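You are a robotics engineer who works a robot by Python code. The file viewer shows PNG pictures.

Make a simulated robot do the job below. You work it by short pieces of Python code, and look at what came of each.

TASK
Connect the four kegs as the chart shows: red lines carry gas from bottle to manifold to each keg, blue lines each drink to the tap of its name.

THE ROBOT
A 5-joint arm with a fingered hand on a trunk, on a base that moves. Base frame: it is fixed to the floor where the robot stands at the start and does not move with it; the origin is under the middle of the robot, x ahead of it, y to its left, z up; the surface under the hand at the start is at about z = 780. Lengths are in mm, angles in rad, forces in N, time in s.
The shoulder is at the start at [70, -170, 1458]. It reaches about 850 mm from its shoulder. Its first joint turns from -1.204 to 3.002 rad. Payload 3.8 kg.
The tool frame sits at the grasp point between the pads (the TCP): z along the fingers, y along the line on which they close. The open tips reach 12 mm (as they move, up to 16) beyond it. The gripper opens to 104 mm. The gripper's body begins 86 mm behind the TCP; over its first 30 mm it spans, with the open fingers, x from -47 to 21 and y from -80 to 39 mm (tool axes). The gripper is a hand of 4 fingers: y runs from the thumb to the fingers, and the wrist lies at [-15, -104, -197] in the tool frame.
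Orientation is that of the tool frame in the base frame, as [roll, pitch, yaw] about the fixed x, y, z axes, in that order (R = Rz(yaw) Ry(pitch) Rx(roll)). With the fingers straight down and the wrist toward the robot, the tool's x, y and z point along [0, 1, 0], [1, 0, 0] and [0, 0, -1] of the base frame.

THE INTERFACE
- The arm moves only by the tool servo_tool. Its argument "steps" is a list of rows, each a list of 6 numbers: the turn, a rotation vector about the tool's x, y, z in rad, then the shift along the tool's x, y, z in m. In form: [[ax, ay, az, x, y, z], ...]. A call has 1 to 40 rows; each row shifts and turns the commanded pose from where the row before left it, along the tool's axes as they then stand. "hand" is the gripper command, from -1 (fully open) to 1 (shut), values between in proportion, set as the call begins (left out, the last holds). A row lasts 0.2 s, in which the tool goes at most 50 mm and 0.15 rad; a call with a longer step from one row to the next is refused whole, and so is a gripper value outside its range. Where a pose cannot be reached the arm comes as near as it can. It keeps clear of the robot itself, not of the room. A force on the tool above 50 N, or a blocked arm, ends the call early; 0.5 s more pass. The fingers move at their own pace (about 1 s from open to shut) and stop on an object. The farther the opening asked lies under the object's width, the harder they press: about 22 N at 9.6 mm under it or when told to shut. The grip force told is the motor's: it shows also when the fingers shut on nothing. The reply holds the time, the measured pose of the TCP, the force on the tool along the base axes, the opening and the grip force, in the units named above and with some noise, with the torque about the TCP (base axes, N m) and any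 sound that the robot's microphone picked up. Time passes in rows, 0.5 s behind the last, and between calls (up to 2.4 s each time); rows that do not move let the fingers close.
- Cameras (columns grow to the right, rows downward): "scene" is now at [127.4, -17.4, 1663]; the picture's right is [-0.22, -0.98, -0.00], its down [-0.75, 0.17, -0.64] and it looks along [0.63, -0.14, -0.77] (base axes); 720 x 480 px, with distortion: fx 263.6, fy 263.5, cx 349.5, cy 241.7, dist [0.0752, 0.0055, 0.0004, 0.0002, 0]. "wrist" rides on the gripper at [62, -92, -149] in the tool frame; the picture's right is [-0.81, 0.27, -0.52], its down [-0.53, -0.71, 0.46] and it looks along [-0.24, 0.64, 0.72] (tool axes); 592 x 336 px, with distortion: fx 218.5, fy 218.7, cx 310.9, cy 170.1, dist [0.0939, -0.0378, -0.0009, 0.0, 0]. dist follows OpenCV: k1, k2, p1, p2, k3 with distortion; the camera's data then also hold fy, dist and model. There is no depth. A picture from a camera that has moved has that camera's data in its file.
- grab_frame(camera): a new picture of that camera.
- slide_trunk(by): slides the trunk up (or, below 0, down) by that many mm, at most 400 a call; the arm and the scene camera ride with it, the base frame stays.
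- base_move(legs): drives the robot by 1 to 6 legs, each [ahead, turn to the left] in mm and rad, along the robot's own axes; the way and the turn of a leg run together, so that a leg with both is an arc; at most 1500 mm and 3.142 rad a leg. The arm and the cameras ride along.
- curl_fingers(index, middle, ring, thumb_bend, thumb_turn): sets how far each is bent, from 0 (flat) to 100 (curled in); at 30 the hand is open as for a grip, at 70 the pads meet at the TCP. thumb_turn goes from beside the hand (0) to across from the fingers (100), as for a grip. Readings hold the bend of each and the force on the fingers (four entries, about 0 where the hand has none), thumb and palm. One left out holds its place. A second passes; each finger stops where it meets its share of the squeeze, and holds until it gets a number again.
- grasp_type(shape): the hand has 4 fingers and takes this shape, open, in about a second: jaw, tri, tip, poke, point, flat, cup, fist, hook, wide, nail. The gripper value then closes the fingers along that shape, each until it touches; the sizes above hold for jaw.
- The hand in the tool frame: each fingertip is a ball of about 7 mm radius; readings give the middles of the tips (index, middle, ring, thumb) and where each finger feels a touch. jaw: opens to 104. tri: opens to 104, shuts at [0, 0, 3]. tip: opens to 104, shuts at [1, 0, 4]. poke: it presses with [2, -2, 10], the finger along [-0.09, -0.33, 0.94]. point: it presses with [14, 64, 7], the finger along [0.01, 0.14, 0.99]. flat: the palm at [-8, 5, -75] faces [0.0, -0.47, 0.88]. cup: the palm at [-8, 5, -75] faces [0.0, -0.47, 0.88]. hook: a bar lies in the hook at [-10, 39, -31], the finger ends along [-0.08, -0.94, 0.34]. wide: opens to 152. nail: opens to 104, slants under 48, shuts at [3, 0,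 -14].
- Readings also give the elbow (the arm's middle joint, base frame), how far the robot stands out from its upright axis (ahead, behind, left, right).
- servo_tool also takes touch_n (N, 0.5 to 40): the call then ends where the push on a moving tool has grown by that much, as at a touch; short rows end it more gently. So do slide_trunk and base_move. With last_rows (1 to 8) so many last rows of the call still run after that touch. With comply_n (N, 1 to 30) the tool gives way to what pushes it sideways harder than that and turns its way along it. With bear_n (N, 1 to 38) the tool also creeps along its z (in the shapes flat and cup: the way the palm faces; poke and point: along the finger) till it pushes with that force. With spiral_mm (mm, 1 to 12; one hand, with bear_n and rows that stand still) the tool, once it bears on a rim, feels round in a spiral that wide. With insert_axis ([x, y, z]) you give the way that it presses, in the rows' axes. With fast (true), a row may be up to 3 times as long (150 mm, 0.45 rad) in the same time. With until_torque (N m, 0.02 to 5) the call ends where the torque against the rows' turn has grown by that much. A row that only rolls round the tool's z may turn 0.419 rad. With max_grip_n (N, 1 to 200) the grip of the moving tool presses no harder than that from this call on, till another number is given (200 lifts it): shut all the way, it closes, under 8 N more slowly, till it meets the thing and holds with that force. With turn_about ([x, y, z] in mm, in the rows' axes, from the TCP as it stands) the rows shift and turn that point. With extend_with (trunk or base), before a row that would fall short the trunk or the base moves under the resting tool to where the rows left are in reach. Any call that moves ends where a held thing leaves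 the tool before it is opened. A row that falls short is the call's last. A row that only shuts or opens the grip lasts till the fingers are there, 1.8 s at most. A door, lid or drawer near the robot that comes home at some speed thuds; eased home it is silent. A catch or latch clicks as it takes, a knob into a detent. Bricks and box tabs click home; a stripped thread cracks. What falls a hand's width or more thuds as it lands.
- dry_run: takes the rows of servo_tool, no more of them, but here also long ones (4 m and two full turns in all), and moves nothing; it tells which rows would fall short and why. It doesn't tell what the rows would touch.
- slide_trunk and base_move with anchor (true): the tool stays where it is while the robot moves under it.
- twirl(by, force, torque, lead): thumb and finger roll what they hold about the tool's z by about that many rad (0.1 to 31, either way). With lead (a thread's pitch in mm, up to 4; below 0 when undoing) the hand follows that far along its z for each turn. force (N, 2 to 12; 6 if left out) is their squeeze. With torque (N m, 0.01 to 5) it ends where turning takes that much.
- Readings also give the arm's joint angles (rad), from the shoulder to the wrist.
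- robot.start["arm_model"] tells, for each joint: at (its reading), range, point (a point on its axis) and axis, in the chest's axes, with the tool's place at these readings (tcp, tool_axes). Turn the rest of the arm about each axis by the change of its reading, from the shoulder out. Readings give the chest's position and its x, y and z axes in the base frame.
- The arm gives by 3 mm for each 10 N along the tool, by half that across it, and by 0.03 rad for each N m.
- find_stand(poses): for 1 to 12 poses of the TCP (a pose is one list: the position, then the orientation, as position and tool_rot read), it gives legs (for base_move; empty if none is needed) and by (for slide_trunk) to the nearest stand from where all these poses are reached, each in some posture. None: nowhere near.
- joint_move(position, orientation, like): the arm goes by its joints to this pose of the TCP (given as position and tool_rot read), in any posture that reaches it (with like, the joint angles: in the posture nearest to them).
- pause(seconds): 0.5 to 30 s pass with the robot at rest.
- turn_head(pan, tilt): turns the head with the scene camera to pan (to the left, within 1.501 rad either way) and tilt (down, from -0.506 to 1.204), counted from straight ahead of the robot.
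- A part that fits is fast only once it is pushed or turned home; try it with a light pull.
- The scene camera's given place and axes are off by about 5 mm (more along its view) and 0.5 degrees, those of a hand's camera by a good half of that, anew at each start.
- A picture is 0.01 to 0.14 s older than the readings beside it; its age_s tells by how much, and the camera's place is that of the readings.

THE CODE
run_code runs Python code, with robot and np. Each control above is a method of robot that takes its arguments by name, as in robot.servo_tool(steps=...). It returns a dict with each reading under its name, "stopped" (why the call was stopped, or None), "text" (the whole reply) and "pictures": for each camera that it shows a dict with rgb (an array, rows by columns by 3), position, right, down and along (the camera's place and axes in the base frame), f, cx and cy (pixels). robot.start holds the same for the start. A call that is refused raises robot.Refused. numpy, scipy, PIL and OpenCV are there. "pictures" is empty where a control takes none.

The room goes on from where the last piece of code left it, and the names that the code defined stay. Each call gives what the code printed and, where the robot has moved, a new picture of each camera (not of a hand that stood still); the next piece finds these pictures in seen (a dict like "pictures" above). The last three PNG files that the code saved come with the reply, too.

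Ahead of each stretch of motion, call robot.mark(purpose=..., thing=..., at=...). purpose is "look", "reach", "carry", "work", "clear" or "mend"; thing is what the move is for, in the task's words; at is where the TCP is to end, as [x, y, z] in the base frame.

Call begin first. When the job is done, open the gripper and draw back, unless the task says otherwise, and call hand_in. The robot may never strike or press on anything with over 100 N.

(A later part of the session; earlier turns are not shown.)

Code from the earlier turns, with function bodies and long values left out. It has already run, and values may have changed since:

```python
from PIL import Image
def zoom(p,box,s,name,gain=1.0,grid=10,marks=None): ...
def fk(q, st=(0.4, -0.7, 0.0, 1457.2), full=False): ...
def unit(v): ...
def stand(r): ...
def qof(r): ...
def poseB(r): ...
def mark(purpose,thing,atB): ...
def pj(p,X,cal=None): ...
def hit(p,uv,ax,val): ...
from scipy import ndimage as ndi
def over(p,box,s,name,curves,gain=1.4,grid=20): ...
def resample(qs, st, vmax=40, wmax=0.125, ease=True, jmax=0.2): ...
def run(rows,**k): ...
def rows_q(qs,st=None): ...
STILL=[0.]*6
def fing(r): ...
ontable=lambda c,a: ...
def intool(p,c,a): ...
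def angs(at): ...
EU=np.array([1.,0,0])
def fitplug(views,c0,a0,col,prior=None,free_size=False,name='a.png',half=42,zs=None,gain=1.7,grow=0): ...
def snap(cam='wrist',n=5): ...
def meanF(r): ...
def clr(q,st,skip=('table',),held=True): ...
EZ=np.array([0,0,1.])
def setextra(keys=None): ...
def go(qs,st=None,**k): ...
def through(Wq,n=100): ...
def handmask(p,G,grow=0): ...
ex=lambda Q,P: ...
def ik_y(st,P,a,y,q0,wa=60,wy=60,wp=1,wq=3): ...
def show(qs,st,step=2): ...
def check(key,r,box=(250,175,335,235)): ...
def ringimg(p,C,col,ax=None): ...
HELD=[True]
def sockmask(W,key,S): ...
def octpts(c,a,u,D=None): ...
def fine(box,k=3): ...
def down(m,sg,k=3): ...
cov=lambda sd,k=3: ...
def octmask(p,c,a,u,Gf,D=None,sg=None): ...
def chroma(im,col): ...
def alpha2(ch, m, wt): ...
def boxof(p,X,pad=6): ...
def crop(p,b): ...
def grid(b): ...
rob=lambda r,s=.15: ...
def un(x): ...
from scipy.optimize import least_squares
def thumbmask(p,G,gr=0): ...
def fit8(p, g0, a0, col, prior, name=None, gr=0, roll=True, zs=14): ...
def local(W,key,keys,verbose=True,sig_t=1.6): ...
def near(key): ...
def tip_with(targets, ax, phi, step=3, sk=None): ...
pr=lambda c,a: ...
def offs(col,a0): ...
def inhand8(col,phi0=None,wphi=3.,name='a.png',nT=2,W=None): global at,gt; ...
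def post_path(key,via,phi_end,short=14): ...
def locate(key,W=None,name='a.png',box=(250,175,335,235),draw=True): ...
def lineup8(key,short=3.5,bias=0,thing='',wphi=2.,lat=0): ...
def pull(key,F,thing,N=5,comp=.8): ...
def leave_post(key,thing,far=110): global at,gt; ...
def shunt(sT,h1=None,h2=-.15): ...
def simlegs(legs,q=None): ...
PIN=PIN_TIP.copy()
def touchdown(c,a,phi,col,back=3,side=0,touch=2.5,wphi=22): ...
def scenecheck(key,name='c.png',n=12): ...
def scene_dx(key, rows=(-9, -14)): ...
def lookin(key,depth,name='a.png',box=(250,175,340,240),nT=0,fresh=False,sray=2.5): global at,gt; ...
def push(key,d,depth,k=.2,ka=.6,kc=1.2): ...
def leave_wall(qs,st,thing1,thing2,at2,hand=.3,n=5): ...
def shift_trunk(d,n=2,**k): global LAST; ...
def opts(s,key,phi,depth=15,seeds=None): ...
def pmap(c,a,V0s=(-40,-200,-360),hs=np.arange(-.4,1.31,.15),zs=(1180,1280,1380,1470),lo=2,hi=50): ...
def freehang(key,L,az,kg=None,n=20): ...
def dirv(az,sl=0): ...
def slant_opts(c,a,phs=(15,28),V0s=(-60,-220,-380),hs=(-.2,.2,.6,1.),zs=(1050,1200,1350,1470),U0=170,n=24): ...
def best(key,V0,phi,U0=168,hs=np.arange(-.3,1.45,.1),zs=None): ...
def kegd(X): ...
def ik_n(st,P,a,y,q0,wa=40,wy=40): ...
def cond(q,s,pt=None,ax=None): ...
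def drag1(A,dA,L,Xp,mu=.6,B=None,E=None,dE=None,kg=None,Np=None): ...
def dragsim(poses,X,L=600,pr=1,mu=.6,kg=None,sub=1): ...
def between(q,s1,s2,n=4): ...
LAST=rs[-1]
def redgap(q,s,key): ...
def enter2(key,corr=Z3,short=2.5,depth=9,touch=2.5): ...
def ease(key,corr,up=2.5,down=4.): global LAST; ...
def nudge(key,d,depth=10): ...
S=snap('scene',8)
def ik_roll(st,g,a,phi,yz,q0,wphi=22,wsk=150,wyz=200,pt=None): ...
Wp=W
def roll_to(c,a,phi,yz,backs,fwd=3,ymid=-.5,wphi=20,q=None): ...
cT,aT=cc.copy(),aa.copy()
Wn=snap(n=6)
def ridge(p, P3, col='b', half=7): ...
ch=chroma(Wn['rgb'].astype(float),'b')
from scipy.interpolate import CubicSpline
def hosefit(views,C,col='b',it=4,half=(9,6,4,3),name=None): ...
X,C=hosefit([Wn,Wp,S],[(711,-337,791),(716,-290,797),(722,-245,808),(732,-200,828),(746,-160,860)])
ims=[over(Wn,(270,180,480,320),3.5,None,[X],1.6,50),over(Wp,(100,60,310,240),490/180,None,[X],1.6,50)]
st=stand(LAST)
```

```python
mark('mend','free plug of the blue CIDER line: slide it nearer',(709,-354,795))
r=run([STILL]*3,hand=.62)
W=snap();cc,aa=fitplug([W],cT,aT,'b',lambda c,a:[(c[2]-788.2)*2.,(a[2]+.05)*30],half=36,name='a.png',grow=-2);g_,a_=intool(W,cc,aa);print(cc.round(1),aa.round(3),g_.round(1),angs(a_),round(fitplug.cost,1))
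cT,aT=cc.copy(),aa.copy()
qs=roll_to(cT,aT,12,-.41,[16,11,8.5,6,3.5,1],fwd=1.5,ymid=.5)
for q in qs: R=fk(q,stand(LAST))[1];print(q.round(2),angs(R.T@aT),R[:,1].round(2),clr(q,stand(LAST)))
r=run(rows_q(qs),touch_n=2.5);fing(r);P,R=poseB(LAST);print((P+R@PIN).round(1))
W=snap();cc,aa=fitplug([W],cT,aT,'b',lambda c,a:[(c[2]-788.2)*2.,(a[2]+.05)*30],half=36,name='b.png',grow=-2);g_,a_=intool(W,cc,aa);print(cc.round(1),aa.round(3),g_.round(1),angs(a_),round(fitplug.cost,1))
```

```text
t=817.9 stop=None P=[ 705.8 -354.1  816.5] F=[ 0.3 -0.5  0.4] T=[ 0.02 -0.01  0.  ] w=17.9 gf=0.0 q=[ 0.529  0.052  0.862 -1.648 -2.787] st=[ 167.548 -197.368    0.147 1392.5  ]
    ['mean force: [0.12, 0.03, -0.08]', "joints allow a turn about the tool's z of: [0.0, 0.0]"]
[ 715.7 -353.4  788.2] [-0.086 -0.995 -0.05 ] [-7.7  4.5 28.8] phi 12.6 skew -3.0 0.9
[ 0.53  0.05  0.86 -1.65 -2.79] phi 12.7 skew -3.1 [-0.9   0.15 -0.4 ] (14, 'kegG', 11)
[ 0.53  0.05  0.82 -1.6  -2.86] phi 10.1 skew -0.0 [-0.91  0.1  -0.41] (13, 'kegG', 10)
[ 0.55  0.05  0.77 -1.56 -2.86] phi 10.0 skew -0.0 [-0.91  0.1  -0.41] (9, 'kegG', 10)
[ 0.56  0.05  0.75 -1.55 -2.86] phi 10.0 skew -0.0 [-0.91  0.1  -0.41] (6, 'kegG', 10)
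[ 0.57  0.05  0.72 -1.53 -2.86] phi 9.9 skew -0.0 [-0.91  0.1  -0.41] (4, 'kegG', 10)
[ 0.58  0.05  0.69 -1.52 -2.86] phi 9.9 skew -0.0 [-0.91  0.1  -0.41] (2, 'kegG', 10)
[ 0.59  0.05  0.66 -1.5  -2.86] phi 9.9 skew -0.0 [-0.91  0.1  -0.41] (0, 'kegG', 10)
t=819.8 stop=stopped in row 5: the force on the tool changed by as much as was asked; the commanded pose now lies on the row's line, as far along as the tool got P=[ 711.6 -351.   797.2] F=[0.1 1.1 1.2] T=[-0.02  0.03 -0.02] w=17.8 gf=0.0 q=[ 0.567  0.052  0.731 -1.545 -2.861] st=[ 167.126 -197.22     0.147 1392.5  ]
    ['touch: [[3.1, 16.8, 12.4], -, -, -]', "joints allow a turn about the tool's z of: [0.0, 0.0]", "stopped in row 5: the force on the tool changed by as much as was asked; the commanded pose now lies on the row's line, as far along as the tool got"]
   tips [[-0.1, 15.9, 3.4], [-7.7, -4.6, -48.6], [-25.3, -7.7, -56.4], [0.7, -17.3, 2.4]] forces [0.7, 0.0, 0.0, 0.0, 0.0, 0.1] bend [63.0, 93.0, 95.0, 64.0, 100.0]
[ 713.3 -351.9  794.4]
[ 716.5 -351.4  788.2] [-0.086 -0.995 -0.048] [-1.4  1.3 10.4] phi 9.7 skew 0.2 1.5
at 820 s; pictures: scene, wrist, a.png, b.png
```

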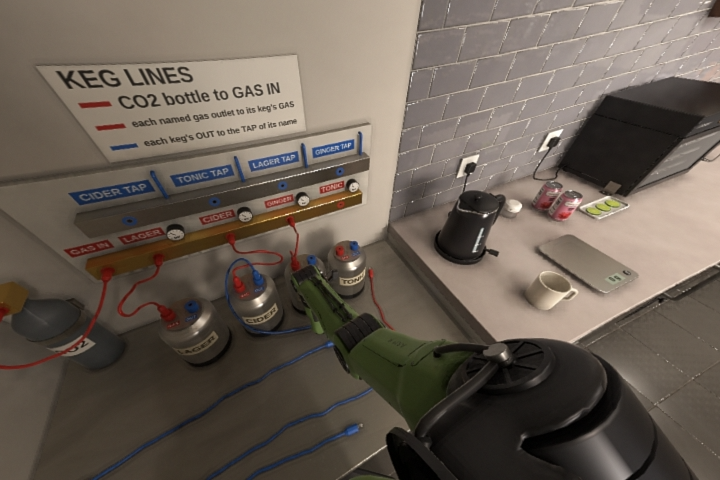

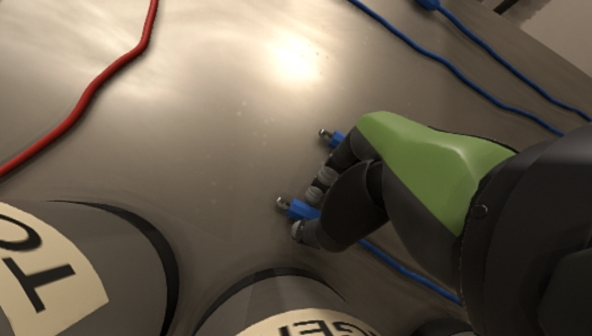

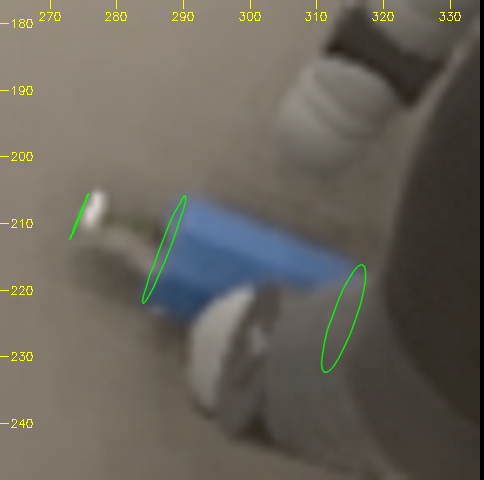

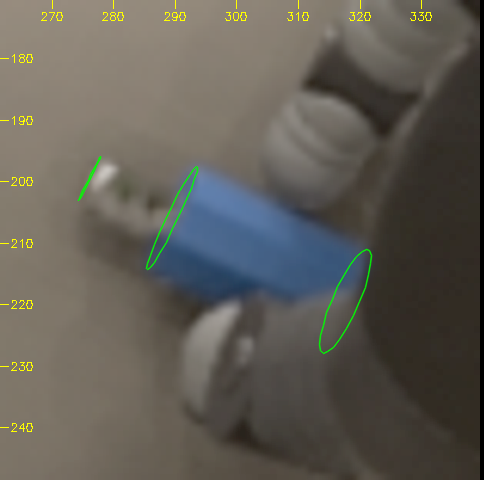

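```python
r=run([STILL]*3,hand=.84);fing(r);print(meanF(r))
st=stand(LAST);gp=np.array([-1.4,-1,10.8]);p_,R=fk(qof(LAST),st);c0=p_+R@gp;print(c0.round(1));qs=[qof(LAST)]
for (U,V,yz,az) in ((700,-351,-.39,-95),(680,-349,-.32,-96),(660,-346,-.25,-97),(625,-338,-.15,-99),(595,-330,-.07,-100),(565,-322,0,-101)):
    qs.append(ik_roll(st,np.array([U,V,c0[2]-.5]),dirv(az),12,yz,qs[-1],wphi=4,pt=gp));p_,R=fk(qs[-1],st);print(qs[-1].round(2),(p_+R@gp).round(1),angs(R.T@dirv(az)),R[2,1].round(2),clr(qs[-1],st))
Q=resample(through(qs),st,vmax=12,wmax=.06)
def fixz(q,z,pt):
    p_,R=fk(q,st);P=p_+R@pt;P[2]=z;return least_squares(lambda x:np.r_[(lambda p,R:p+R@pt-P)(*fk(x,st)),20*(x-q)],q).x
Q=np.array([Q[0]]+[fixz(q,c0[2]-.5,gp) for q in Q[1:]]);print(len(Q),[round((fk(q,st)[0]+fk(q,st)[1]@gp)[2],1) for q in Q],Q[:,3].min())
```

```text
t=821.0 stop=None P=[ 711.7 -351.1  796.9] F=[ 0.9 -0.5  0.9] T=[0.   0.   0.03] w=9.9 gf=4.2 q=[ 0.567  0.052  0.731 -1.543 -2.861] st=[ 167.548 -197.368    0.147 1392.5  ]
    ['mean force: [-0.15, 0.18, 0.42]', 'touch: [[0.9, 5.1, 6.5], -, -, [0.2, -6.1, 4.9]]', "joints allow a turn about the tool's z of: [0.0, 0.0]"]
   tips [[0.7, 10.2, 3.6], [-8.1, -3.5, -51.9], [-25.2, -7.7, -59.1], [0.7, -11.3, 2.5]] forces [3.2, 0.0, 0.1, 0.0, 3.5, 0.1] bend [67.0, 95.0, 97.0, 67.0, 100.0]
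[-0.172  0.16   0.42 ]
[ 718.  -351.9  788.5]
[ 0.5   0.05  0.85 -1.61 -2.88] [ 700. -351.  788.] phi 6.8 skew -0.0 -0.39 (17, 'kegG', 10)
[ 0.5   0.04  0.84 -1.68 -2.85] [ 680. -349.  788.] phi 7.9 skew -0.0 -0.32 (21, 'kegG', 10)
[ 0.5   0.03  0.83 -1.74 -2.82] [ 660. -346.  788.] phi 9.2 skew -0.0 -0.25 (25, 'kegG', 25)
[ 0.47  0.01  0.84 -1.84 -2.77] [ 625. -338.  788.] phi 11.3 skew -0.0 -0.15 (30, 'kegG', 25)
[ 0.44 -0.01  0.87 -1.92 -2.73] [ 595. -330.  788.] phi 12.9 skew 0.0 -0.07 (37, 'kegG', 25)
[ 0.43 -0.03  0.82 -1.95 -2.68] [ 567.8 -321.6  783.1] phi 15.2 skew -0.7 0.01 (39, 'kegG', 25)
16 [np.float64(788.5), np.float64(788.0), np.float64(788.0), np.float64(787.9), np.float64(788.0), np.float64(787.9), np.float64(788.0), np.float64(788.0), np.float64(788.0), np.float64(788.0), np.float64(787.9), np.float64(787.9), np.float64(787.9), np.float64(787.9), np.float64(787.9), np.float64(787.9)] -1.9685171194658984
at 821 s; pictures: scene, wrist
```

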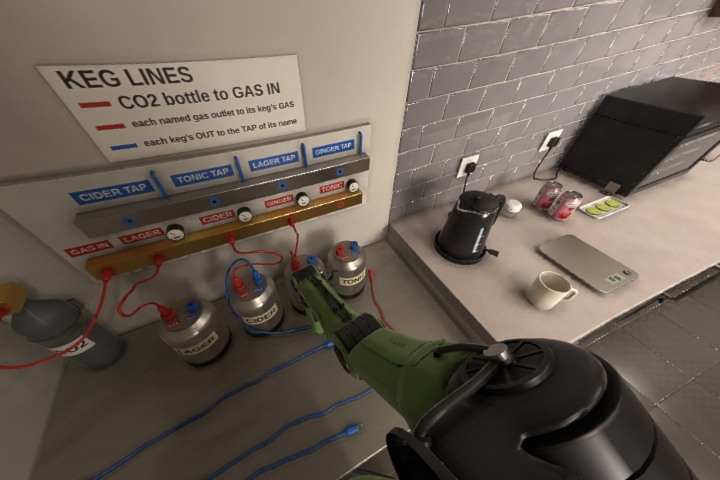

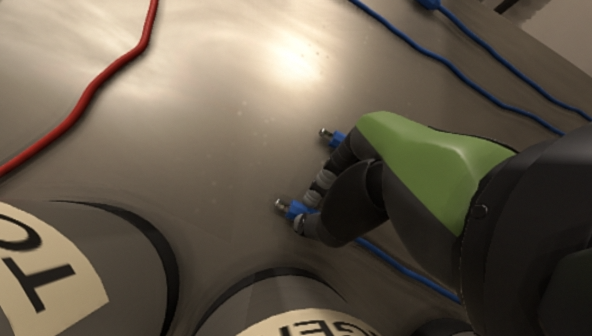

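```python
Qd=resample(through([q for q in Q if (fk(q,st)[0]+fk(q,st)[1]@gp)[0]>583]),st,vmax=12,wmax=.06)
mark('mend','free plug of the blue CIDER line: slide it nearer',fk(Qd[-1],st)[0])
r=run(rows_q(Qd),touch_n=9);fing(r)
W=snap();over(W,(230,130,370,250),6,'a.png',[],1.9,10);
```

```text
t=823.0 stop=stopped in row 4: the held thing left the tool; the commanded pose is now the measured one P=[ 684.1 -348.3  800.5] F=[0.4 0.8 0.9] T=[-0.03 -0.01  0.01] w=9.0 gf=0.0 q=[ 0.483  0.044  0.881 -1.662 -2.862] st=[ 167.56  -197.467    0.147 1392.5  ]
    ['touch: [-, -, -, [-1.5, -10.5, 9.4]]', "joints allow a turn about the tool's z of: [0.0, 0.0]", 'stopped in row 4: the held thing left the tool; the commanded pose is now the measured one']
   tips [[0.7, 10.2, 3.6], [-9.7, -3.5, -47.8], [-24.6, -7.2, -56.4], [0.7, -13.1, 4.1]] forces [0.1, 0.0, 0.1, 0.1, 0.9, 0.0] bend [66.0, 94.0, 95.0, 66.0, 100.0]
at 823 s; pictures: scene, wrist, a.png
```

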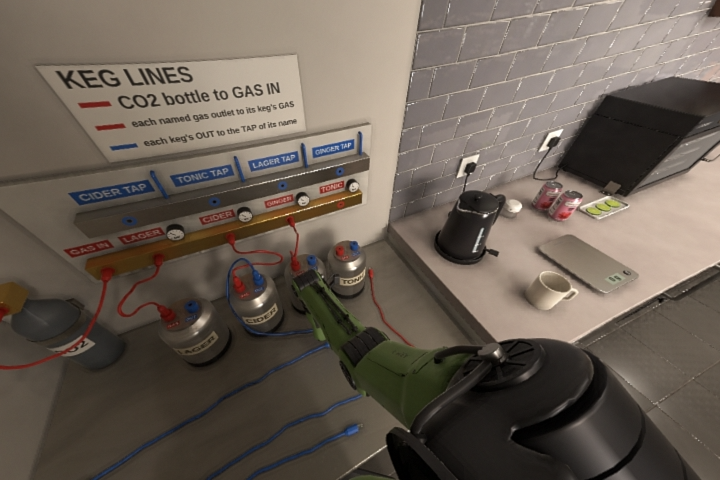

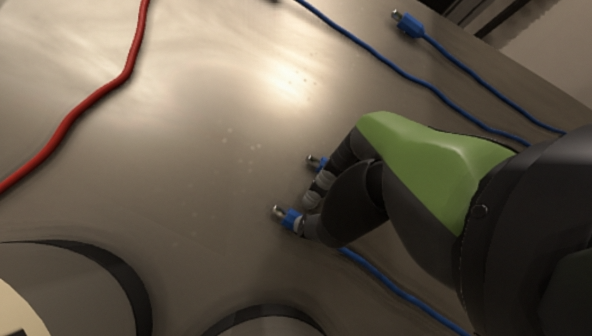

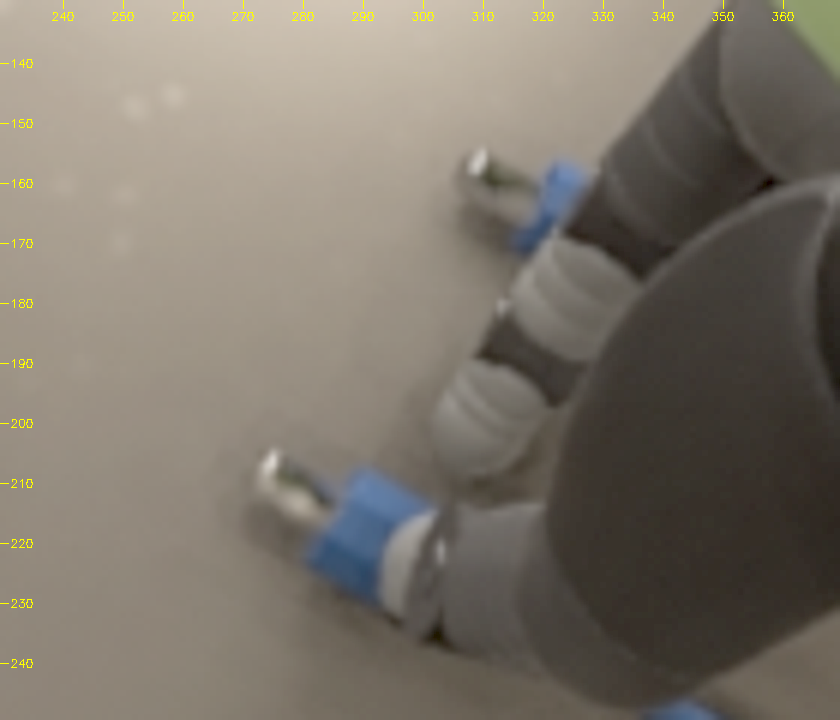

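```python
cc,aa=fitplug([W],cT+[-20,0,0],aT,'b',lambda c,a:[(c[2]-788.2)*2.,(a[2]+.02)*30],half=36,name='a.png',grow=-2);print(cc.round(1),aa.round(3),fitplug.cost)
cT,aT=cc.copy(),unit(aa*.5+dirv(-95)*.5);st=stand(LAST)
qs=roll_to(cT,aT,9,-.34,[13,11],fwd=1.,ymid=0);print([clr(q,st) for q in qs])
r=run([STILL]+rows_q(qs),hand=.56)
W=snap();cc,aa=fitplug([W],cT,aT,'b',lambda c,a:[(c[2]-788.2)*2.,(a[2]+.02)*30],half=36,name='a.png',grow=-2);g_,a_=intool(W,cc,aa);print(cc.round(1),aa.round(3),g_.round(1),angs(a_),round(fitplug.cost,1))
cT=cc.copy();qs=roll_to(cT,aT,9,-.34,[9,6.5,4,1.5],fwd=1.,ymid=0);print([clr(q,st) for q in qs])
r=run(rows_q(qs),touch_n=2.5);fing(r);P,R=poseB(LAST);print((P+R@PIN).round(1))
W=snap();cc,aa=fitplug([W],cT,aT,'b',lambda c,a:[(c[2]-788.2)*2.,(a[2]+.02)*30],half=36,name='b.png',grow=-2);g_,a_=intool(W,cc,aa);print(cc.round(1),aa.round(3),g_.round(1),angs(a_),round(fitplug.cost,1))
```

```text
[ 696.6 -350.1  788.2] [-0.168 -0.985 -0.02 ] 1.1821738884326958
[(23, 'kegG', 10), (14, 'kegG', 10), (12, 'kegG', 10)]
t=824.4 stop=None P=[ 691.8 -348.4  802.5] F=[0.4 0.1 0.4] T=[0.02 0.01 0.02] w=22.5 gf=0.1 q=[ 0.548  0.044  0.773 -1.637 -2.82 ] st=[ 167.238 -197.307    0.147 1392.5  ]
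    ["joints allow a turn about the tool's z of: [0.0, 0.0]"]
[ 703.8 -350.3  788.2] [-0.148 -0.989 -0.019] [-3.4 -5.5 16.1] phi 8.8 skew 1.2 1.4
[(13, 'kegG', 10), (4, 'kegG', 10), (2, 'kegG', 10), (-1, 'kegG', 10), (-3, 'kegG', 10)]
t=825.8 stop=stopped in row 4: the force on the tool changed by as much as was asked; the commanded pose now lies on the row's line, as far along as the tool got P=[ 699.4 -348.5  796.3] F=[ 0.  -0.2  0.6] T=[ 0.01 -0.02  0.01] w=22.7 gf=0.1 q=[ 0.614  0.044  0.634 -1.576 -2.824] st=[ 167.337 -197.294    0.147 1392.5  ]
    ["joints allow a turn about the tool's z of: [0.0, 0.0]", "stopped in row 4: the force on the tool changed by as much as was asked; the commanded pose now lies on the row's line, as far along as the tool got"]
   tips [[0.4, 18.4, 3.7], [-9.2, -3.0, -46.5], [-24.6, -7.2, -56.4], [-0.1, -18.9, 3.4]] forces [0.2, 0.1, 0.0, 0.0, 0.0, 0.0] bend [61.0, 93.0, 95.0, 61.0, 100.0]
[ 700.8 -349.5  793.4]
[ 702.6 -349.9  788.2] [-0.135 -0.991 -0.021] [-0.6  1.2 10.1] phi 9.2 skew 0.5 1.7
at 826 s; pictures: scene, wrist, a.png, b.png
```

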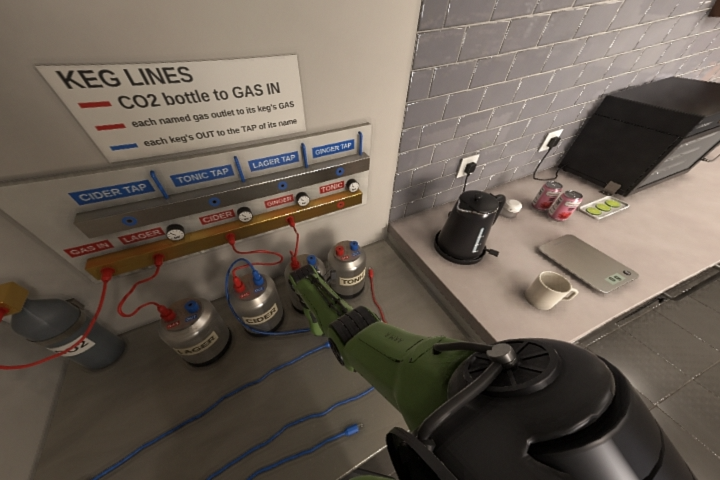

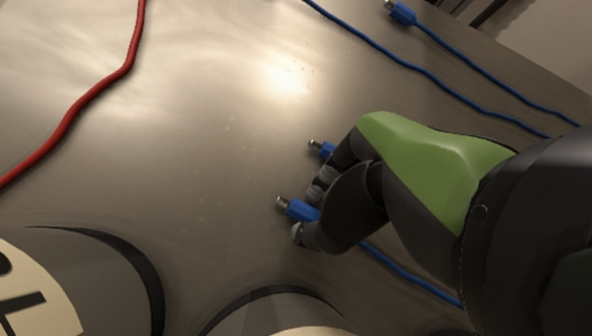

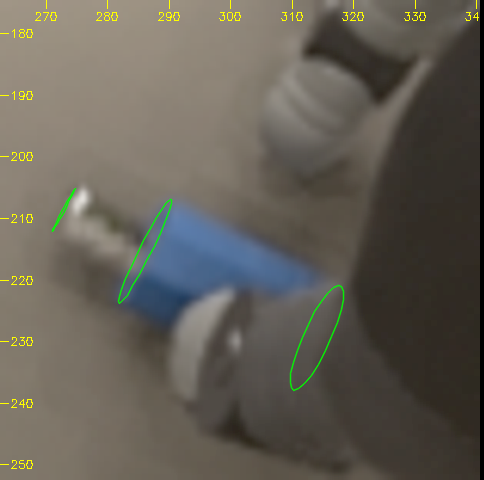

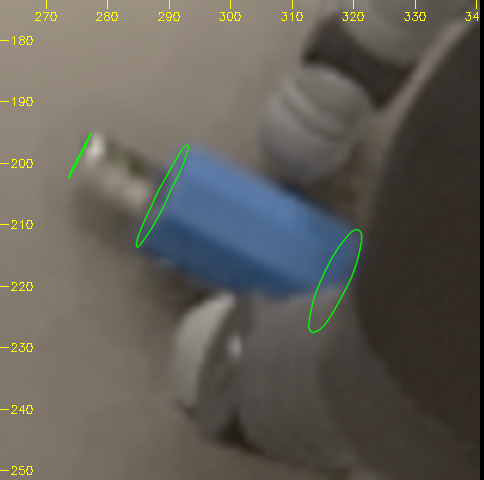

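```python
st=stand(LAST);p_,R=fk(qof(LAST),st);c0=p_+R@PIN;qs=[qof(LAST)];print(c0.round(1),R[2,1])
for U,V,az in ((690,-349,-97),(675,-348,-97),(660,-346,-98),(640,-342,-98),(620,-337,-99),(600,-332,-99),(582,-327,-100)):
    for yz in np.arange(0,-.36,-.02):
        z=c0[2]-3.3+3.3*yz/-.34
        q=ik_roll(st,np.array([U,V,z]),dirv(az),10,yz,qs[-1],wphi=4);p_,R=fk(q,st)
        if clr(q,st)[0]>=2 and q[2]>.45 and np.linalg.norm(p_+R@PIN-[U,V,z])<.3 and q[3]>-1.93: break
    qs.append(q);print(q.round(2),(p_+R@PIN).round(1),angs(R.T@dirv(az)),R[2,1].round(2),clr(q,st))
```

```text
[ 701.2 -349.1  794.7] -0.3344151560303477
[ 0.63  0.04  0.59 -1.61 -2.83] [ 690.  -349.   794.1] phi 8.8 skew -0.0 -0.28 (2, 'kegG', 10)
[ 0.64  0.04  0.56 -1.64 -2.83] [ 675.  -348.   793.6] phi 9.6 skew -0.0 -0.22 (4, 'kegG', 10)
[ 0.62  0.03  0.58 -1.69 -2.8 ] [ 660.  -346.   793.2] phi 10.6 skew 0.0 -0.18 (5, 'kegG', 25)
[ 0.64  0.02  0.52 -1.73 -2.8 ] [ 640.  -342.   792.4] phi 11.7 skew 0.0 -0.1 (3, 'kegG', 25)
[ 0.63  0.01  0.5  -1.77 -2.76] [ 620.  -337.   791.8] phi 13.2 skew 0.0 -0.04 (7, 'kegG', 25)
[ 0.57 -0.    0.6  -1.85 -2.76] [ 600.  -332.   791.4] phi 13.6 skew 0.0 -0.0 (15, 'kegG', 25)
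[ 0.48 -0.01  0.75 -1.92 -2.73] [ 582.  -327.   791.4] phi 14.1 skew 0.0 -0.0 (29, 'kegG', 25)
at 826 s; pictures: none, as the robot has not moved
```

```python
qs=[qof(LAST)]
for U,V,az,yz in ((690,-349,-97,-.30),(675,-348,-97,-.25),(660,-346,-98,-.21),(640,-342,-98,-.14),(620,-337,-99,-.07),(600,-332,-99,-.01),(586,-328,-100,0)):
    qs.append(ik_roll(st,np.array([U,V,c0[2]-3.6+3.3*yz/-.34]),dirv(az),10,yz,qs[-1],wphi=4))
Qd=resample(through(qs),st,vmax=6.5,wmax=.04);print(len(Qd),min(clr(q,st)[0] for q in Qd[2:]))
r=run(rows_q(Qd),bear_n=2.);fing(r);P,R=poseB(LAST);print((P+R@PIN).round(1),R[:,1].round(2))
W=snap();over(W,(230,130,370,250),6,'a.png',[],1.9,10);
```

```text
21 5
t=830.4 stop=None P=[ 587.9 -326.7  793.6] F=[0.1 0.  1.8] T=[-0.03 -0.04 -0.01] w=19.9 gf=0.0 q=[ 0.518 -0.01   0.674 -1.88  -2.731] st=[ 167.126 -197.22     0.147 1392.5  ]
    ['touch: [-, -, -, [-5.5, -18.7, 10.6]]', "joints allow a turn about the tool's z of: [0.0, 0.0]"]
   tips [[0.4, 18.4, 3.7], [-7.2, -4.0, -48.0], [-24.6, -7.2, -56.4], [0.3, -16.8, 3.3]] forces [0.0, 0.0, 0.0, 0.0, 0.9, 0.1] bend [61.0, 93.0, 95.0, 63.0, 100.0]
[ 588.2 -327.8  790.5] [-0.99  0.17  0.  ]
at 831 s; pictures: scene, wrist, a.png
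```

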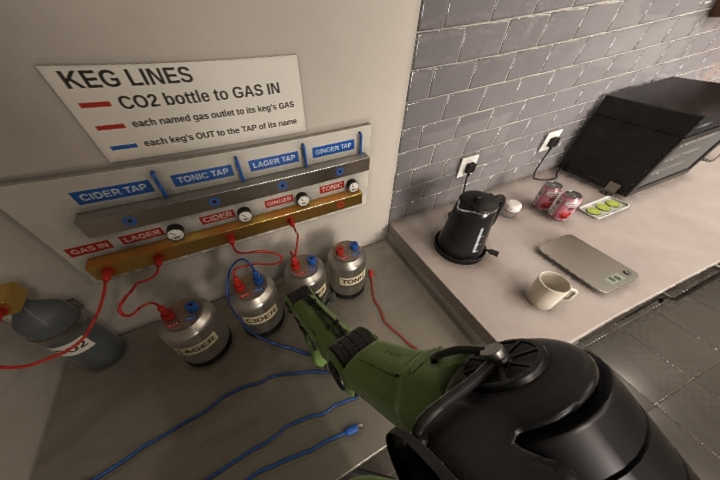

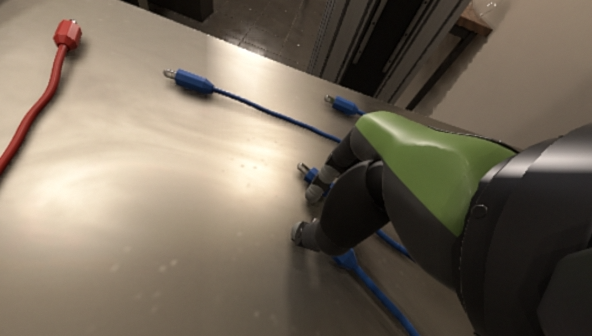

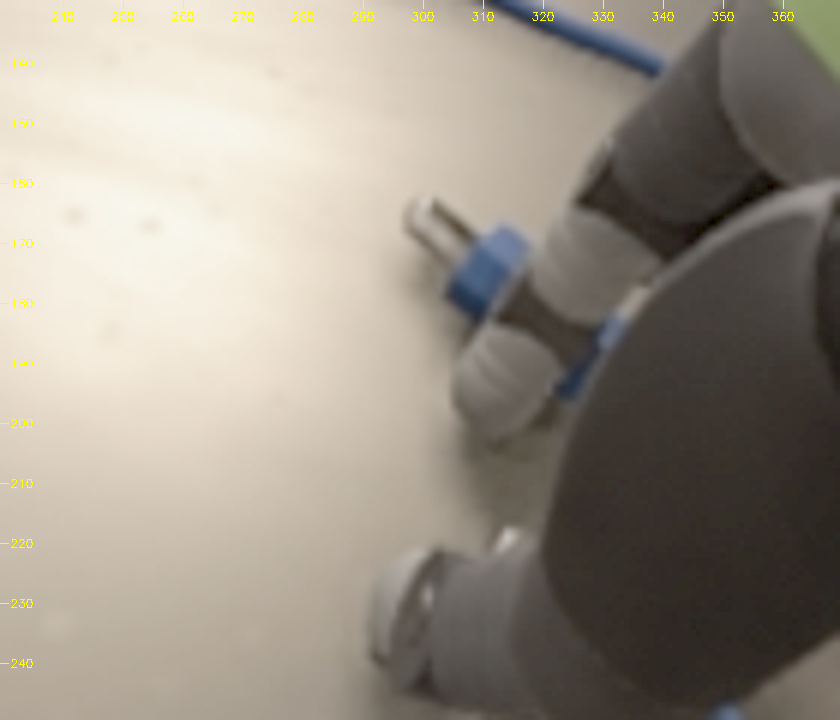

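```python
W=snap(n=6);Image.fromarray(zoom(W,(285,155,425,335),6,None,1.5,10)).save('a.png')
for nm,uv,z in (('tip',(314.5,219.5),788),('cone',(355,268),787),('hose',(380,295),784),('hose2',(410,328),784),('B3 tip',(299.5,165),788),('B3 front',(311,175),788),('B3 hose',(390,240),784)): print(nm,hit(W,np.array(uv,float),2,z).round(1))
P,R=poseB(LAST);print([(P+R@np.array(t)).round(1) for t in LAST['fingertips']])
```

```text
tip [ 593.1 -318.8  788. ]
cone [ 624.1 -281.2  787. ]
hose [ 638.1 -259.2  784. ]
hose2 [ 654.8 -237.   784. ]
B3 tip [ 539.4 -340.7  788. ]
B3 front [ 547.6 -327.6  788. ]
B3 hose [ 591.6 -244.3  784. ]
[array([ 569.6, -324.8,  790.1]), array([ 595.1, -308.9,  838.4]), array([ 601.5, -290.8,  842.3]), array([ 604.3, -330.6,  790.4])]
at 831 s; pictures: a.png
```

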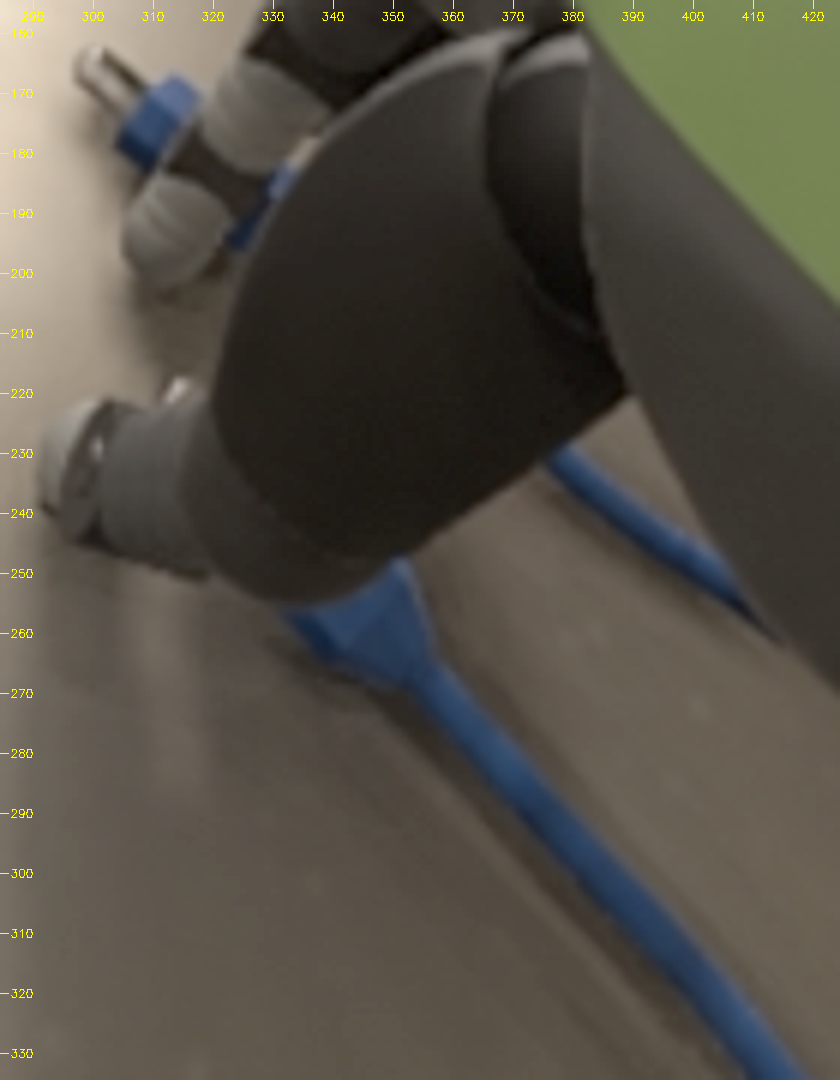

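```python
cT,aT=np.array([610.5,-297.5,788]),dirv(-129.5);st=stand(LAST)
for h in (.147,0,-.15):
    for z in (1350,1392.5):
        for az in (-105,-115,-128):
            s=(st[0],st[1],h,z);a_=dirv(az);q=ik_roll(s,cT-a_*2+EZ*2,a_,12,0,[.6,-.05,.6,-1.8,-2.6],wphi=10);p_,R=fk(q,s)
            print(h,z,az,q.round(2),angs(R.T@a_),R[2,1].round(2),np.linalg.norm(p_+R@PIN-(cT-a_*2+EZ*2)).round(1),clr(q,s))
```

```text
0.147 1350 -105 [ 0.64 -0.06  0.59 -1.95 -2.56] phi 18.4 skew -0.3 0.0 1.6 (7, 'kegG', 25)
0.147 1350 -115 [ 0.8  -0.07  0.25 -1.8  -2.35] phi 26.8 skew 1.7 -0.02 3.2 (-4, 'kegC', 26)
0.147 1350 -128 [ 0.78 -0.07  0.27 -1.81 -2.18] phi 31.8 skew 7.6 -0.09 10.6 (-5, 'kegC', 26)
0.147 1392.5 -105 [ 0.75 -0.06  0.22 -1.65 -2.6 ] phi 16.7 skew 1.1 -0.02 3.8 (19, 'kegG', 25)
0.147 1392.5 -115 [ 0.75 -0.06  0.23 -1.66 -2.43] phi 21.8 skew 4.0 -0.07 9.6 (21, 'kegG', 25)
0.147 1392.5 -128 [ 0.74 -0.07  0.26 -1.67 -2.24] phi 26.1 skew 9.2 -0.13 15.7 (21, 'kegC', 26)
0 1350 -105 [ 0.66 -0.15  0.59 -1.9  -2.7 ] phi 8.8 skew -0.0 0.0 0.0 (11, 'kegG', 25)
0 1350 -115 [ 0.79 -0.16  0.29 -1.77 -2.46] phi 17.8 skew 1.1 -0.02 3.0 (5, 'kegG', 25)
0 1350 -128 [ 0.77 -0.17  0.34 -1.79 -2.25] phi 23.5 skew 5.1 -0.08 9.9 (7, 'kegG', 25)
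0 1392.5 -105 [ 0.76 -0.14  0.24 -1.62 -2.71] phi 8.2 skew 1.1 -0.04 6.0 (25, 'kegG', 25)
0 1392.5 -115 [ 0.75 -0.15  0.27 -1.63 -2.53] phi 13.4 skew 2.8 -0.07 10.3 (27, 'kegG', 25)
0 1392.5 -128 [ 0.73 -0.16  0.31 -1.64 -2.32] phi 18.4 skew 6.4 -0.13 15.5 (29, 'kegG', 25)
-0.15 1350 -105 [ 0.82 -0.25  0.24 -1.7  -2.78] phi 2.9 skew 0.0 -0.0 0.5 (15, 'kegG', 25)
-0.15 1350 -115 [ 0.79 -0.25  0.31 -1.73 -2.58] phi 8.7 skew 0.9 -0.03 4.3 (16, 'kegG', 25)
-0.15 1350 -128 [ 0.75 -0.26  0.38 -1.75 -2.35] phi 14.7 skew 3.3 -0.08 9.7 (19, 'kegG', 25)
-0.15 1392.5 -105 [ 0.76 -0.23  0.25 -1.59 -2.83] phi -0.0 skew 0.8 -0.06 10.4 (39, 'kegG', 25)
-0.15 1392.5 -115 [ 0.74 -0.24  0.29 -1.59 -2.64] phi 5.1 skew 1.9 -0.08 12.7 (40, 'kegG', 25)
-0.15 1392.5 -128 [ 0.71 -0.25  0.35 -1.6  -2.42] phi 10.3 skew 4.2 -0.12 16.2 (39, 'self', 0)
at 831 s; pictures: none, as the robot has not moved
```

```python
for h,z in ((.147,1392.5),(.147,1360),(0,1360),(-.1,1360)):
    for az in (-108,-115,-122,-129):
        s=(st[0],st[1],h,z);a_=dirv(az)
        for yz in np.arange(0,-.4,-.02):
            q=ik_roll(s,cT-a_*2+EZ*3,a_,12,yz,[.6,-.05,.6,-1.8,-2.6],wphi=2);p_,R=fk(q,s)
            if np.linalg.norm(p_+R@PIN-(cT-a_*2+EZ*3))<.3 and q[2]>.4 and clr(q,s)[0]>5 and q[3]>-1.94: break
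        print(h,z,az,q.round(2),angs(R.T@a_),R[2,1].round(2),clr(q,s))
```

```text
0.147 1392.5 -108 [ 0.61 -0.06  0.54 -1.75 -2.52] phi 17.2 skew 0.0 -0.1 (27, 'kegG', 25)
0.147 1392.5 -115 [ 0.61 -0.06  0.53 -1.73 -2.36] phi 20.9 skew 0.0 -0.16 (28, 'kegG', 25)
0.147 1392.5 -122 [ 0.64 -0.07  0.46 -1.67 -2.19] phi 24.7 skew 0.0 -0.22 (26, 'kegG', 25)
0.147 1392.5 -129 [ 0.59 -0.07  0.58 -1.68 -2.05] phi 25.6 skew 0.0 -0.3 (31, 'kegG', 25)
0.147 1360 -108 [ 0.66 -0.06  0.52 -1.89 -2.5 ] phi 20.3 skew 0.0 -0.02 (10, 'kegG', 25)
0.147 1360 -115 [ 0.64 -0.07  0.57 -1.88 -2.34] phi 24.1 skew 0.0 -0.1 (13, 'kegC', 26)
0.147 1360 -122 [ 0.63 -0.07  0.59 -1.85 -2.18] phi 27.4 skew 0.0 -0.18 (13, 'kegC', 26)
0.147 1360 -129 [ 0.63 -0.07  0.59 -1.82 -2.01] phi 30.2 skew 0.0 -0.26 (13, 'kegC', 26)
0 1360 -108 [ 0.69 -0.15  0.48 -1.82 -2.62] phi 11.1 skew -0.0 -0.02 (13, 'kegG', 25)
0 1360 -115 [ 0.65 -0.16  0.57 -1.83 -2.48] phi 14.4 skew 0.0 -0.08 (17, 'kegG', 25)
0 1360 -122 [ 0.63 -0.16  0.62 -1.81 -2.33] phi 17.3 skew 0.0 -0.14 (20, 'kegG', 25)
0 1360 -129 [ 0.62 -0.16  0.64 -1.79 -2.18] phi 19.9 skew 0.0 -0.2 (22, 'kegG', 25)
-0.1 1360 -108 [ 0.69 -0.21  0.5  -1.79 -2.71] phi 4.6 skew -0.0 -0.04 (21, 'kegG', 25)
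-0.1 1360 -115 [ 0.66 -0.22  0.56 -1.79 -2.57] phi 8.0 skew -0.0 -0.08 (24, 'kegG', 25)
-0.1 1360 -122 [ 0.66 -0.22  0.56 -1.76 -2.42] phi 11.6 skew -0.0 -0.12 (25, 'kegG', 25)
-0.1 1360 -129 [ 0.7  -0.22  0.47 -1.71 -2.25] phi 16.1 skew 0.0 -0.16 (22, 'kegG', 25)
at 831 s; pictures: none, as the robot has not moved
```

```python
aG=dirv(-110);st=stand(LAST);q0=qof(LAST);p_,R=fk(q0,st);p0=p_+R@PIN
qa=ik_roll(st,p0+EZ*17,dirv(-100),14,-.04,q0,wphi=3);qb=ik_roll(st,cT-aT*3+EZ*20,aG,17,-.11,qa,wphi=3)
qs=resample(through([q0,qa,qb]),st,vmax=12,wmax=.08);print([clr(q,st)[0] for q in qs])
mark('reach','free plug of the blue CIDER line',cT)
r=go(qs[:3]);r=go(qs[2:],hand=.40)
W=snap();cc,aa=fitplug([W],cT,aT,'b',ontable,half=36,name='a.png',grow=-2);g_,a_=intool(W,cc,aa);print(cc.round(1),aa.round(3),g_.round(1),angs(a_),round(fitplug.cost,1))
```

```text
[23, 29, 36, 34, 34, 33, 33]
t=832.0 stop=None P=[ 594.  -322.3  806.9] F=[-0.  -0.5 -0.5] T=[-0.04  0.   -0.04] w=23.1 gf=0.2 q=[ 0.471 -0.019  0.827 -1.939 -2.681] st=[ 167.436 -197.282    0.147 1392.5  ]
    ["joints allow a turn about the tool's z of: [0.0, 0.0]"]
t=833.3 stop=None P=[ 614.3 -293.8  811.2] F=[ 0.7 -0.4 -0.4] T=[ 0.01  0.02 -0.01] w=29.6 gf=0.1 q=[ 0.571 -0.063  0.67  -1.847 -2.473] st=[ 167.548 -197.368    0.147 1392.5  ]
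    ["joints allow a turn about the tool's z of: [0.0, 0.0]"]
[ 609.6 -301.2  788. ] [-0.607 -0.794 -0.   ] [-0.5  4.6 24.9] phi 16.2 skew 17.3 2.1
at 833 s; pictures: scene, wrist, a.png
```

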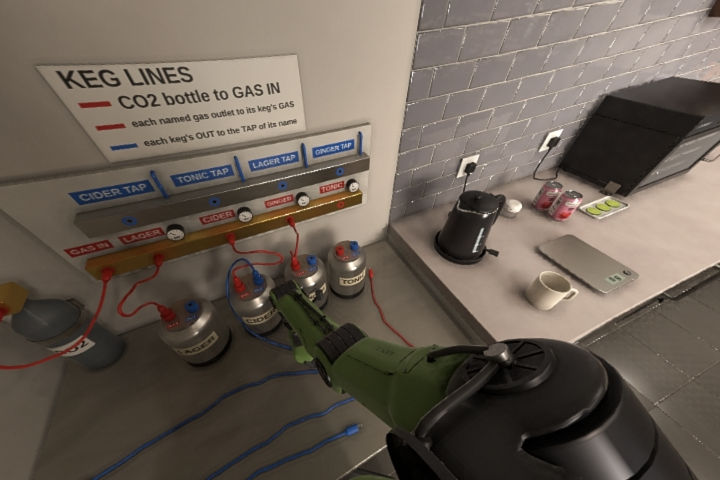

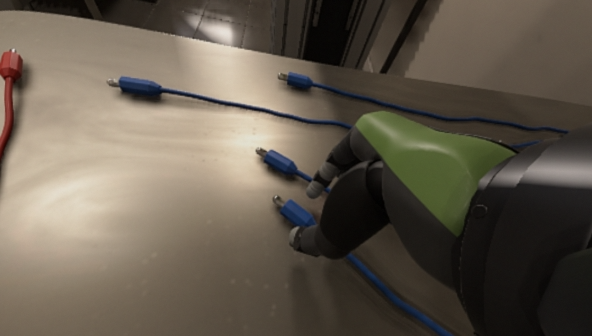

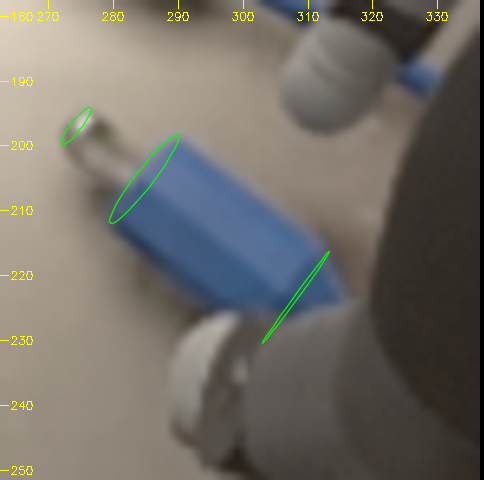

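```python
cT,aT=cc.copy(),aa.copy();st=stand(LAST);pm,Rm=poseB(LAST);pf,Rf=fk(qof(LAST),st);off=(pf+Rf@PIN)-(pm+Rm@PIN);gq=cT-aT*2.5+off;qs=[qof(LAST)]
for dz in (15,11,8,5.5,3,.5,-2): qs.append(ik_roll(st,gq+EZ*dz-EU*dz*.05,aG,17,-.10,qs[-1],wphi=3))
print(qs[-1].round(2),clr(qs[-1],st))
r=run(rows_q(qs),touch_n=2.5);P,R=poseB(LAST);print((P+R@PIN).round(1))
r=run([STILL]*3,hand=.71);fing(r)
W=snap();cc,aa=fitplug([W],cT,aG,'b',ontable,half=36,name='a.png',grow=-2);g_,a_=intool(W,cc,aa);print(cc.round(1),aa.round(3),g_.round(1),angs(a_),round(fitplug.cost,1))
```

```text
[ 0.71 -0.06  0.31 -1.64 -2.46] (19, 'kegG', 25)
t=835.2 stop=stopped in row 6: the force on the tool changed by as much as was asked; the commanded pose now lies on the row's line, as far along as the tool got P=[ 609.8 -296.9  794.6] F=[-0.9  0.3  0. ] T=[-0.    0.03  0.02] w=30.0 gf=0.0 q=[ 0.648 -0.058  0.45  -1.728 -2.468] st=[ 167.238 -197.307    0.147 1392.5  ]
    ['touch: [[-5.0, 23.9, 11.0], -, -, -]', "joints allow a turn about the tool's z of: [0.0, 0.0]", "stopped in row 6: the force on the tool changed by as much as was asked; the commanded pose now lies on the row's line, as far along as the tool got"]
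[ 610.1 -298.4  791.7]
t=836.7 stop=None P=[ 610.  -296.7  795. ] F=[-0.1 -0.3  1.7] T=[-0.02 -0.04  0.03] w=14.7 gf=3.0 q=[ 0.644 -0.058  0.461 -1.733 -2.466] st=[ 167.225 -197.208    0.147 1392.5  ]
    ['mean force: [-0.3, -0.07, 0.91]', 'touch: [[1.4, 7.7, 4.9], -, -, [-0.1, -8.6, 4.8]]', "joints allow a turn about the tool's z of: [0.0, 0.0]"]
   tips [[1.0, 12.3, 3.5], [-8.8, -2.5, -53.7], [-24.8, -6.7, -61.1], [-0.1, -15.6, 3.1]] forces [3.4, 0.0, 0.0, 0.0, 3.6, 0.0] bend [67.0, 97.0, 99.0, 64.0, 100.0]
[ 610.5 -299.6  788. ] [-0.457 -0.89  -0.   ] [-1.2 -0.7  6.9] phi 18.8 skew 7.1 4.1
at 837 s; pictures: scene, wrist, a.png
```

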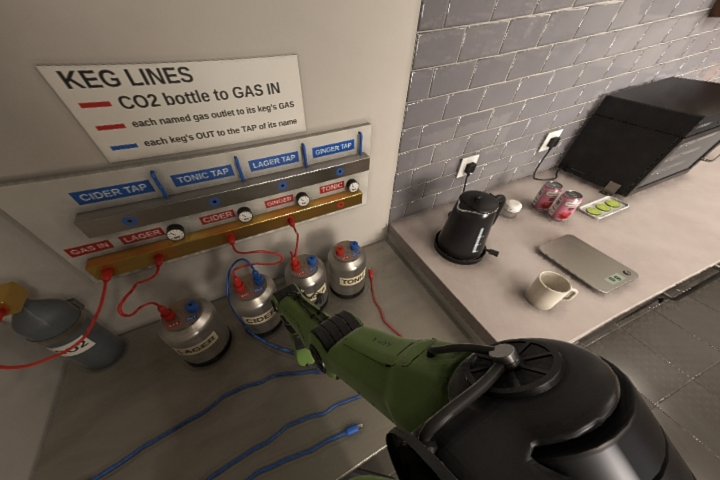

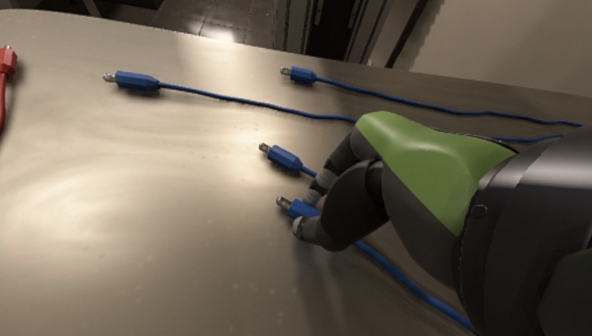

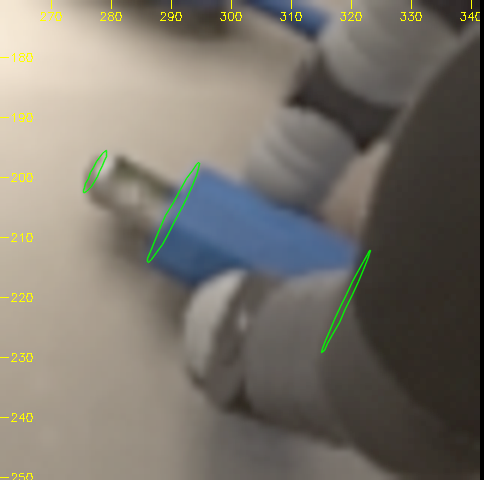

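```python
st=stand(LAST);p_,R=fk(qof(LAST),st);c0=p_+R@PIN;qs=[qof(LAST)]
for f in (.5,1): qs.append(ik_roll(st,c0+np.array([-25,-4,-1.5])*f,dirv(-110+7*f),14,-.1*(1-f),qs[-1],wphi=3))
print(qs[-1].round(2),angs(fk(qs[-1],st)[1].T@dirv(-103)),clr(qs[-1],st))
r=run(rows_q(resample(through(qs),st,vmax=6.5,wmax=.04)),bear_n=2.5);fing(r)
r=run([STILL]*2,hand=.63)
W=snap();cc,aa=fitplug([W],cT+[-25,-4,0],dirv(-110),'b',ontable,half=36,name='a.png',grow=-2);g_,a_=intool(W,cc,aa);print(cc.round(1),aa.round(3),g_.round(1),angs(a_),round(fitplug.cost,1));fing(LAST)
```

```text
[ 0.54 -0.05  0.62 -1.86 -2.63] phi 15.8 skew 0.0 (29, 'kegG', 25)
t=838.4 stop=None P=[ 584.4 -301.6  793.6] F=[0.7 0.9 0.3] T=[ 0.02 -0.02 -0.01] w=13.7 gf=2.3 q=[ 0.536 -0.052  0.641 -1.864 -2.627] st=[ 167.337 -197.294    0.147 1392.5  ]
    ['touch: [[1.6, 6.8, 3.9], -, -, [-1.1, -9.3, 2.2]]', "joints allow a turn about the tool's z of: [0.0, 0.0]"]
   tips [[1.3, 11.9, 4.3], [-8.4, -3.7, -51.0], [-25.1, -6.9, -60.4], [-0.1, -15.6, 3.1]] forces [4.0, 0.0, 0.1, 0.0, 4.1, 0.0] bend [66.0, 96.0, 98.0, 64.0, 100.0]
t=839.4 stop=None P=[ 584.4 -301.9  793.5] F=[ 0.2  0.4 -0.4] T=[-0.    0.03 -0.02] w=20.4 gf=0.1 q=[ 0.536 -0.052  0.637 -1.864 -2.627] st=[ 167.436 -197.282    0.147 1392.5  ]
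    ['mean force: [0.24, 0.29, 0.25]', "joints allow a turn about the tool's z of: [0.0, 0.0]"]
[ 587.2 -299.1  788. ] [-0.65 -0.76 -0.  ] [-5.3 -2.2  3.7] phi 15.8 skew 27.3 1.3
   tips [[-0.8, 17.2, 3.9], [-9.1, -3.1, -48.4], [-25.3, -6.5, -56.0], [0.4, -18.0, 2.8]] forces [0.1, 0.1, 0.0, 0.0, 0.0, 0.0] bend [62.0, 93.0, 95.0, 62.0, 100.0]
at 840 s; pictures: scene, wrist, a.png
```

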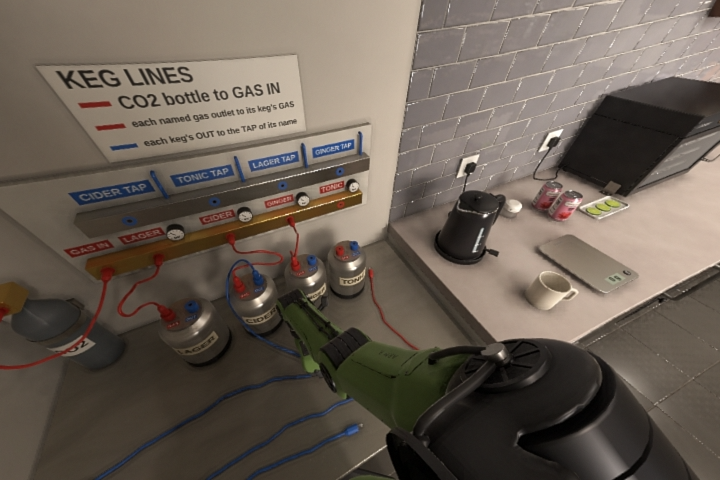

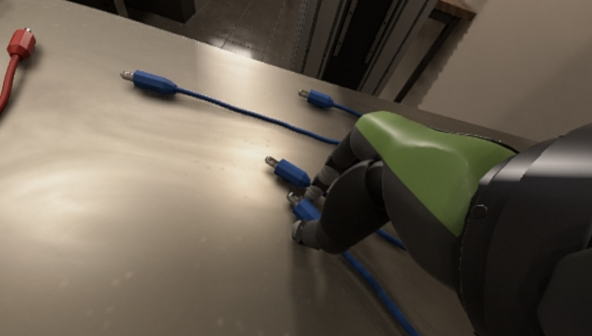

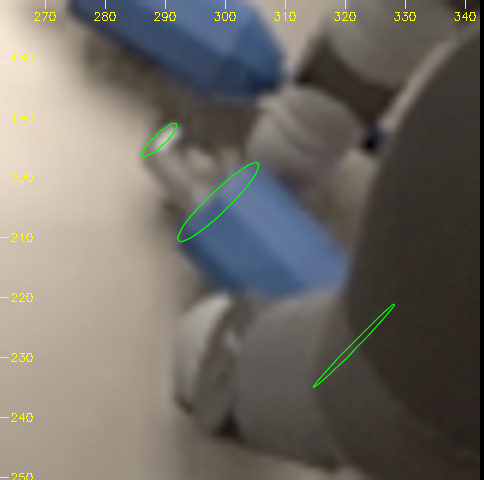

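```python
st=stand(LAST);p_,R=fk(qof(LAST),st);c0=p_+R@PIN;qs=[qof(LAST)]
for f in (.5,1): qs.append(ik_roll(st,c0+np.array([4.8,6.2,-.3])*f,dirv(-104),14,0,qs[-1],wphi=3))
r=run(rows_q(qs)+[STILL]);r=run([STILL]*3,hand=.74);fing(r);print(meanF(r))
W=snap();cc,aa=fitplug([W],cc,dirv(-112),'b',ontable,half=36,name='a.png',grow=-2);g_,a_=intool(W,cc,aa);print(cc.round(1),aa.round(3),g_.round(1),angs(a_),round(fitplug.cost,1))
```

```text
t=840.4 stop=None P=[ 589.3 -296.4  792.8] F=[-0.5  0.1  0.3] T=[-0.02 -0.02 -0.01] w=20.8 gf=0.1 q=[ 0.604 -0.059  0.503 -1.808 -2.602] st=[ 167.337 -197.294    0.147 1392.5  ]
    ["joints allow a turn about the tool's z of: [0.0, 0.0]"]
t=841.9 stop=None P=[ 589.3 -296.4  792.7] F=[0.5 0.2 0.2] T=[0.03 0.   0.01] w=15.5 gf=6.6 q=[ 0.606 -0.059  0.501 -1.806 -2.601] st=[ 167.535 -197.269    0.147 1392.5  ]
    ['mean force: [0.0, 0.12, -0.19]', 'touch: [[1.9, 8.3, 4.2], -, -, [-1.1, -9.0, 2.1]]', "joints allow a turn about the tool's z of: [0.0, 0.0]"]
   tips [[1.2, 12.6, 3.9], [-9.5, -3.2, -57.7], [-25.0, -6.3, -64.3], [0.2, -13.6, 1.7]] forces [5.0, 0.0, 0.1, 0.1, 5.1, 0.0] bend [65.0, 99.0, 100.0, 64.0, 100.0]
[-0.015  0.119 -0.19 ]
[ 592.8 -290.8  788. ] [-0.436 -0.9   -0.   ] [-6.9 -1.4  2.1] phi 16.8 skew 11.9 1.7
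at 842 s; pictures: scene, wrist, a.png
```

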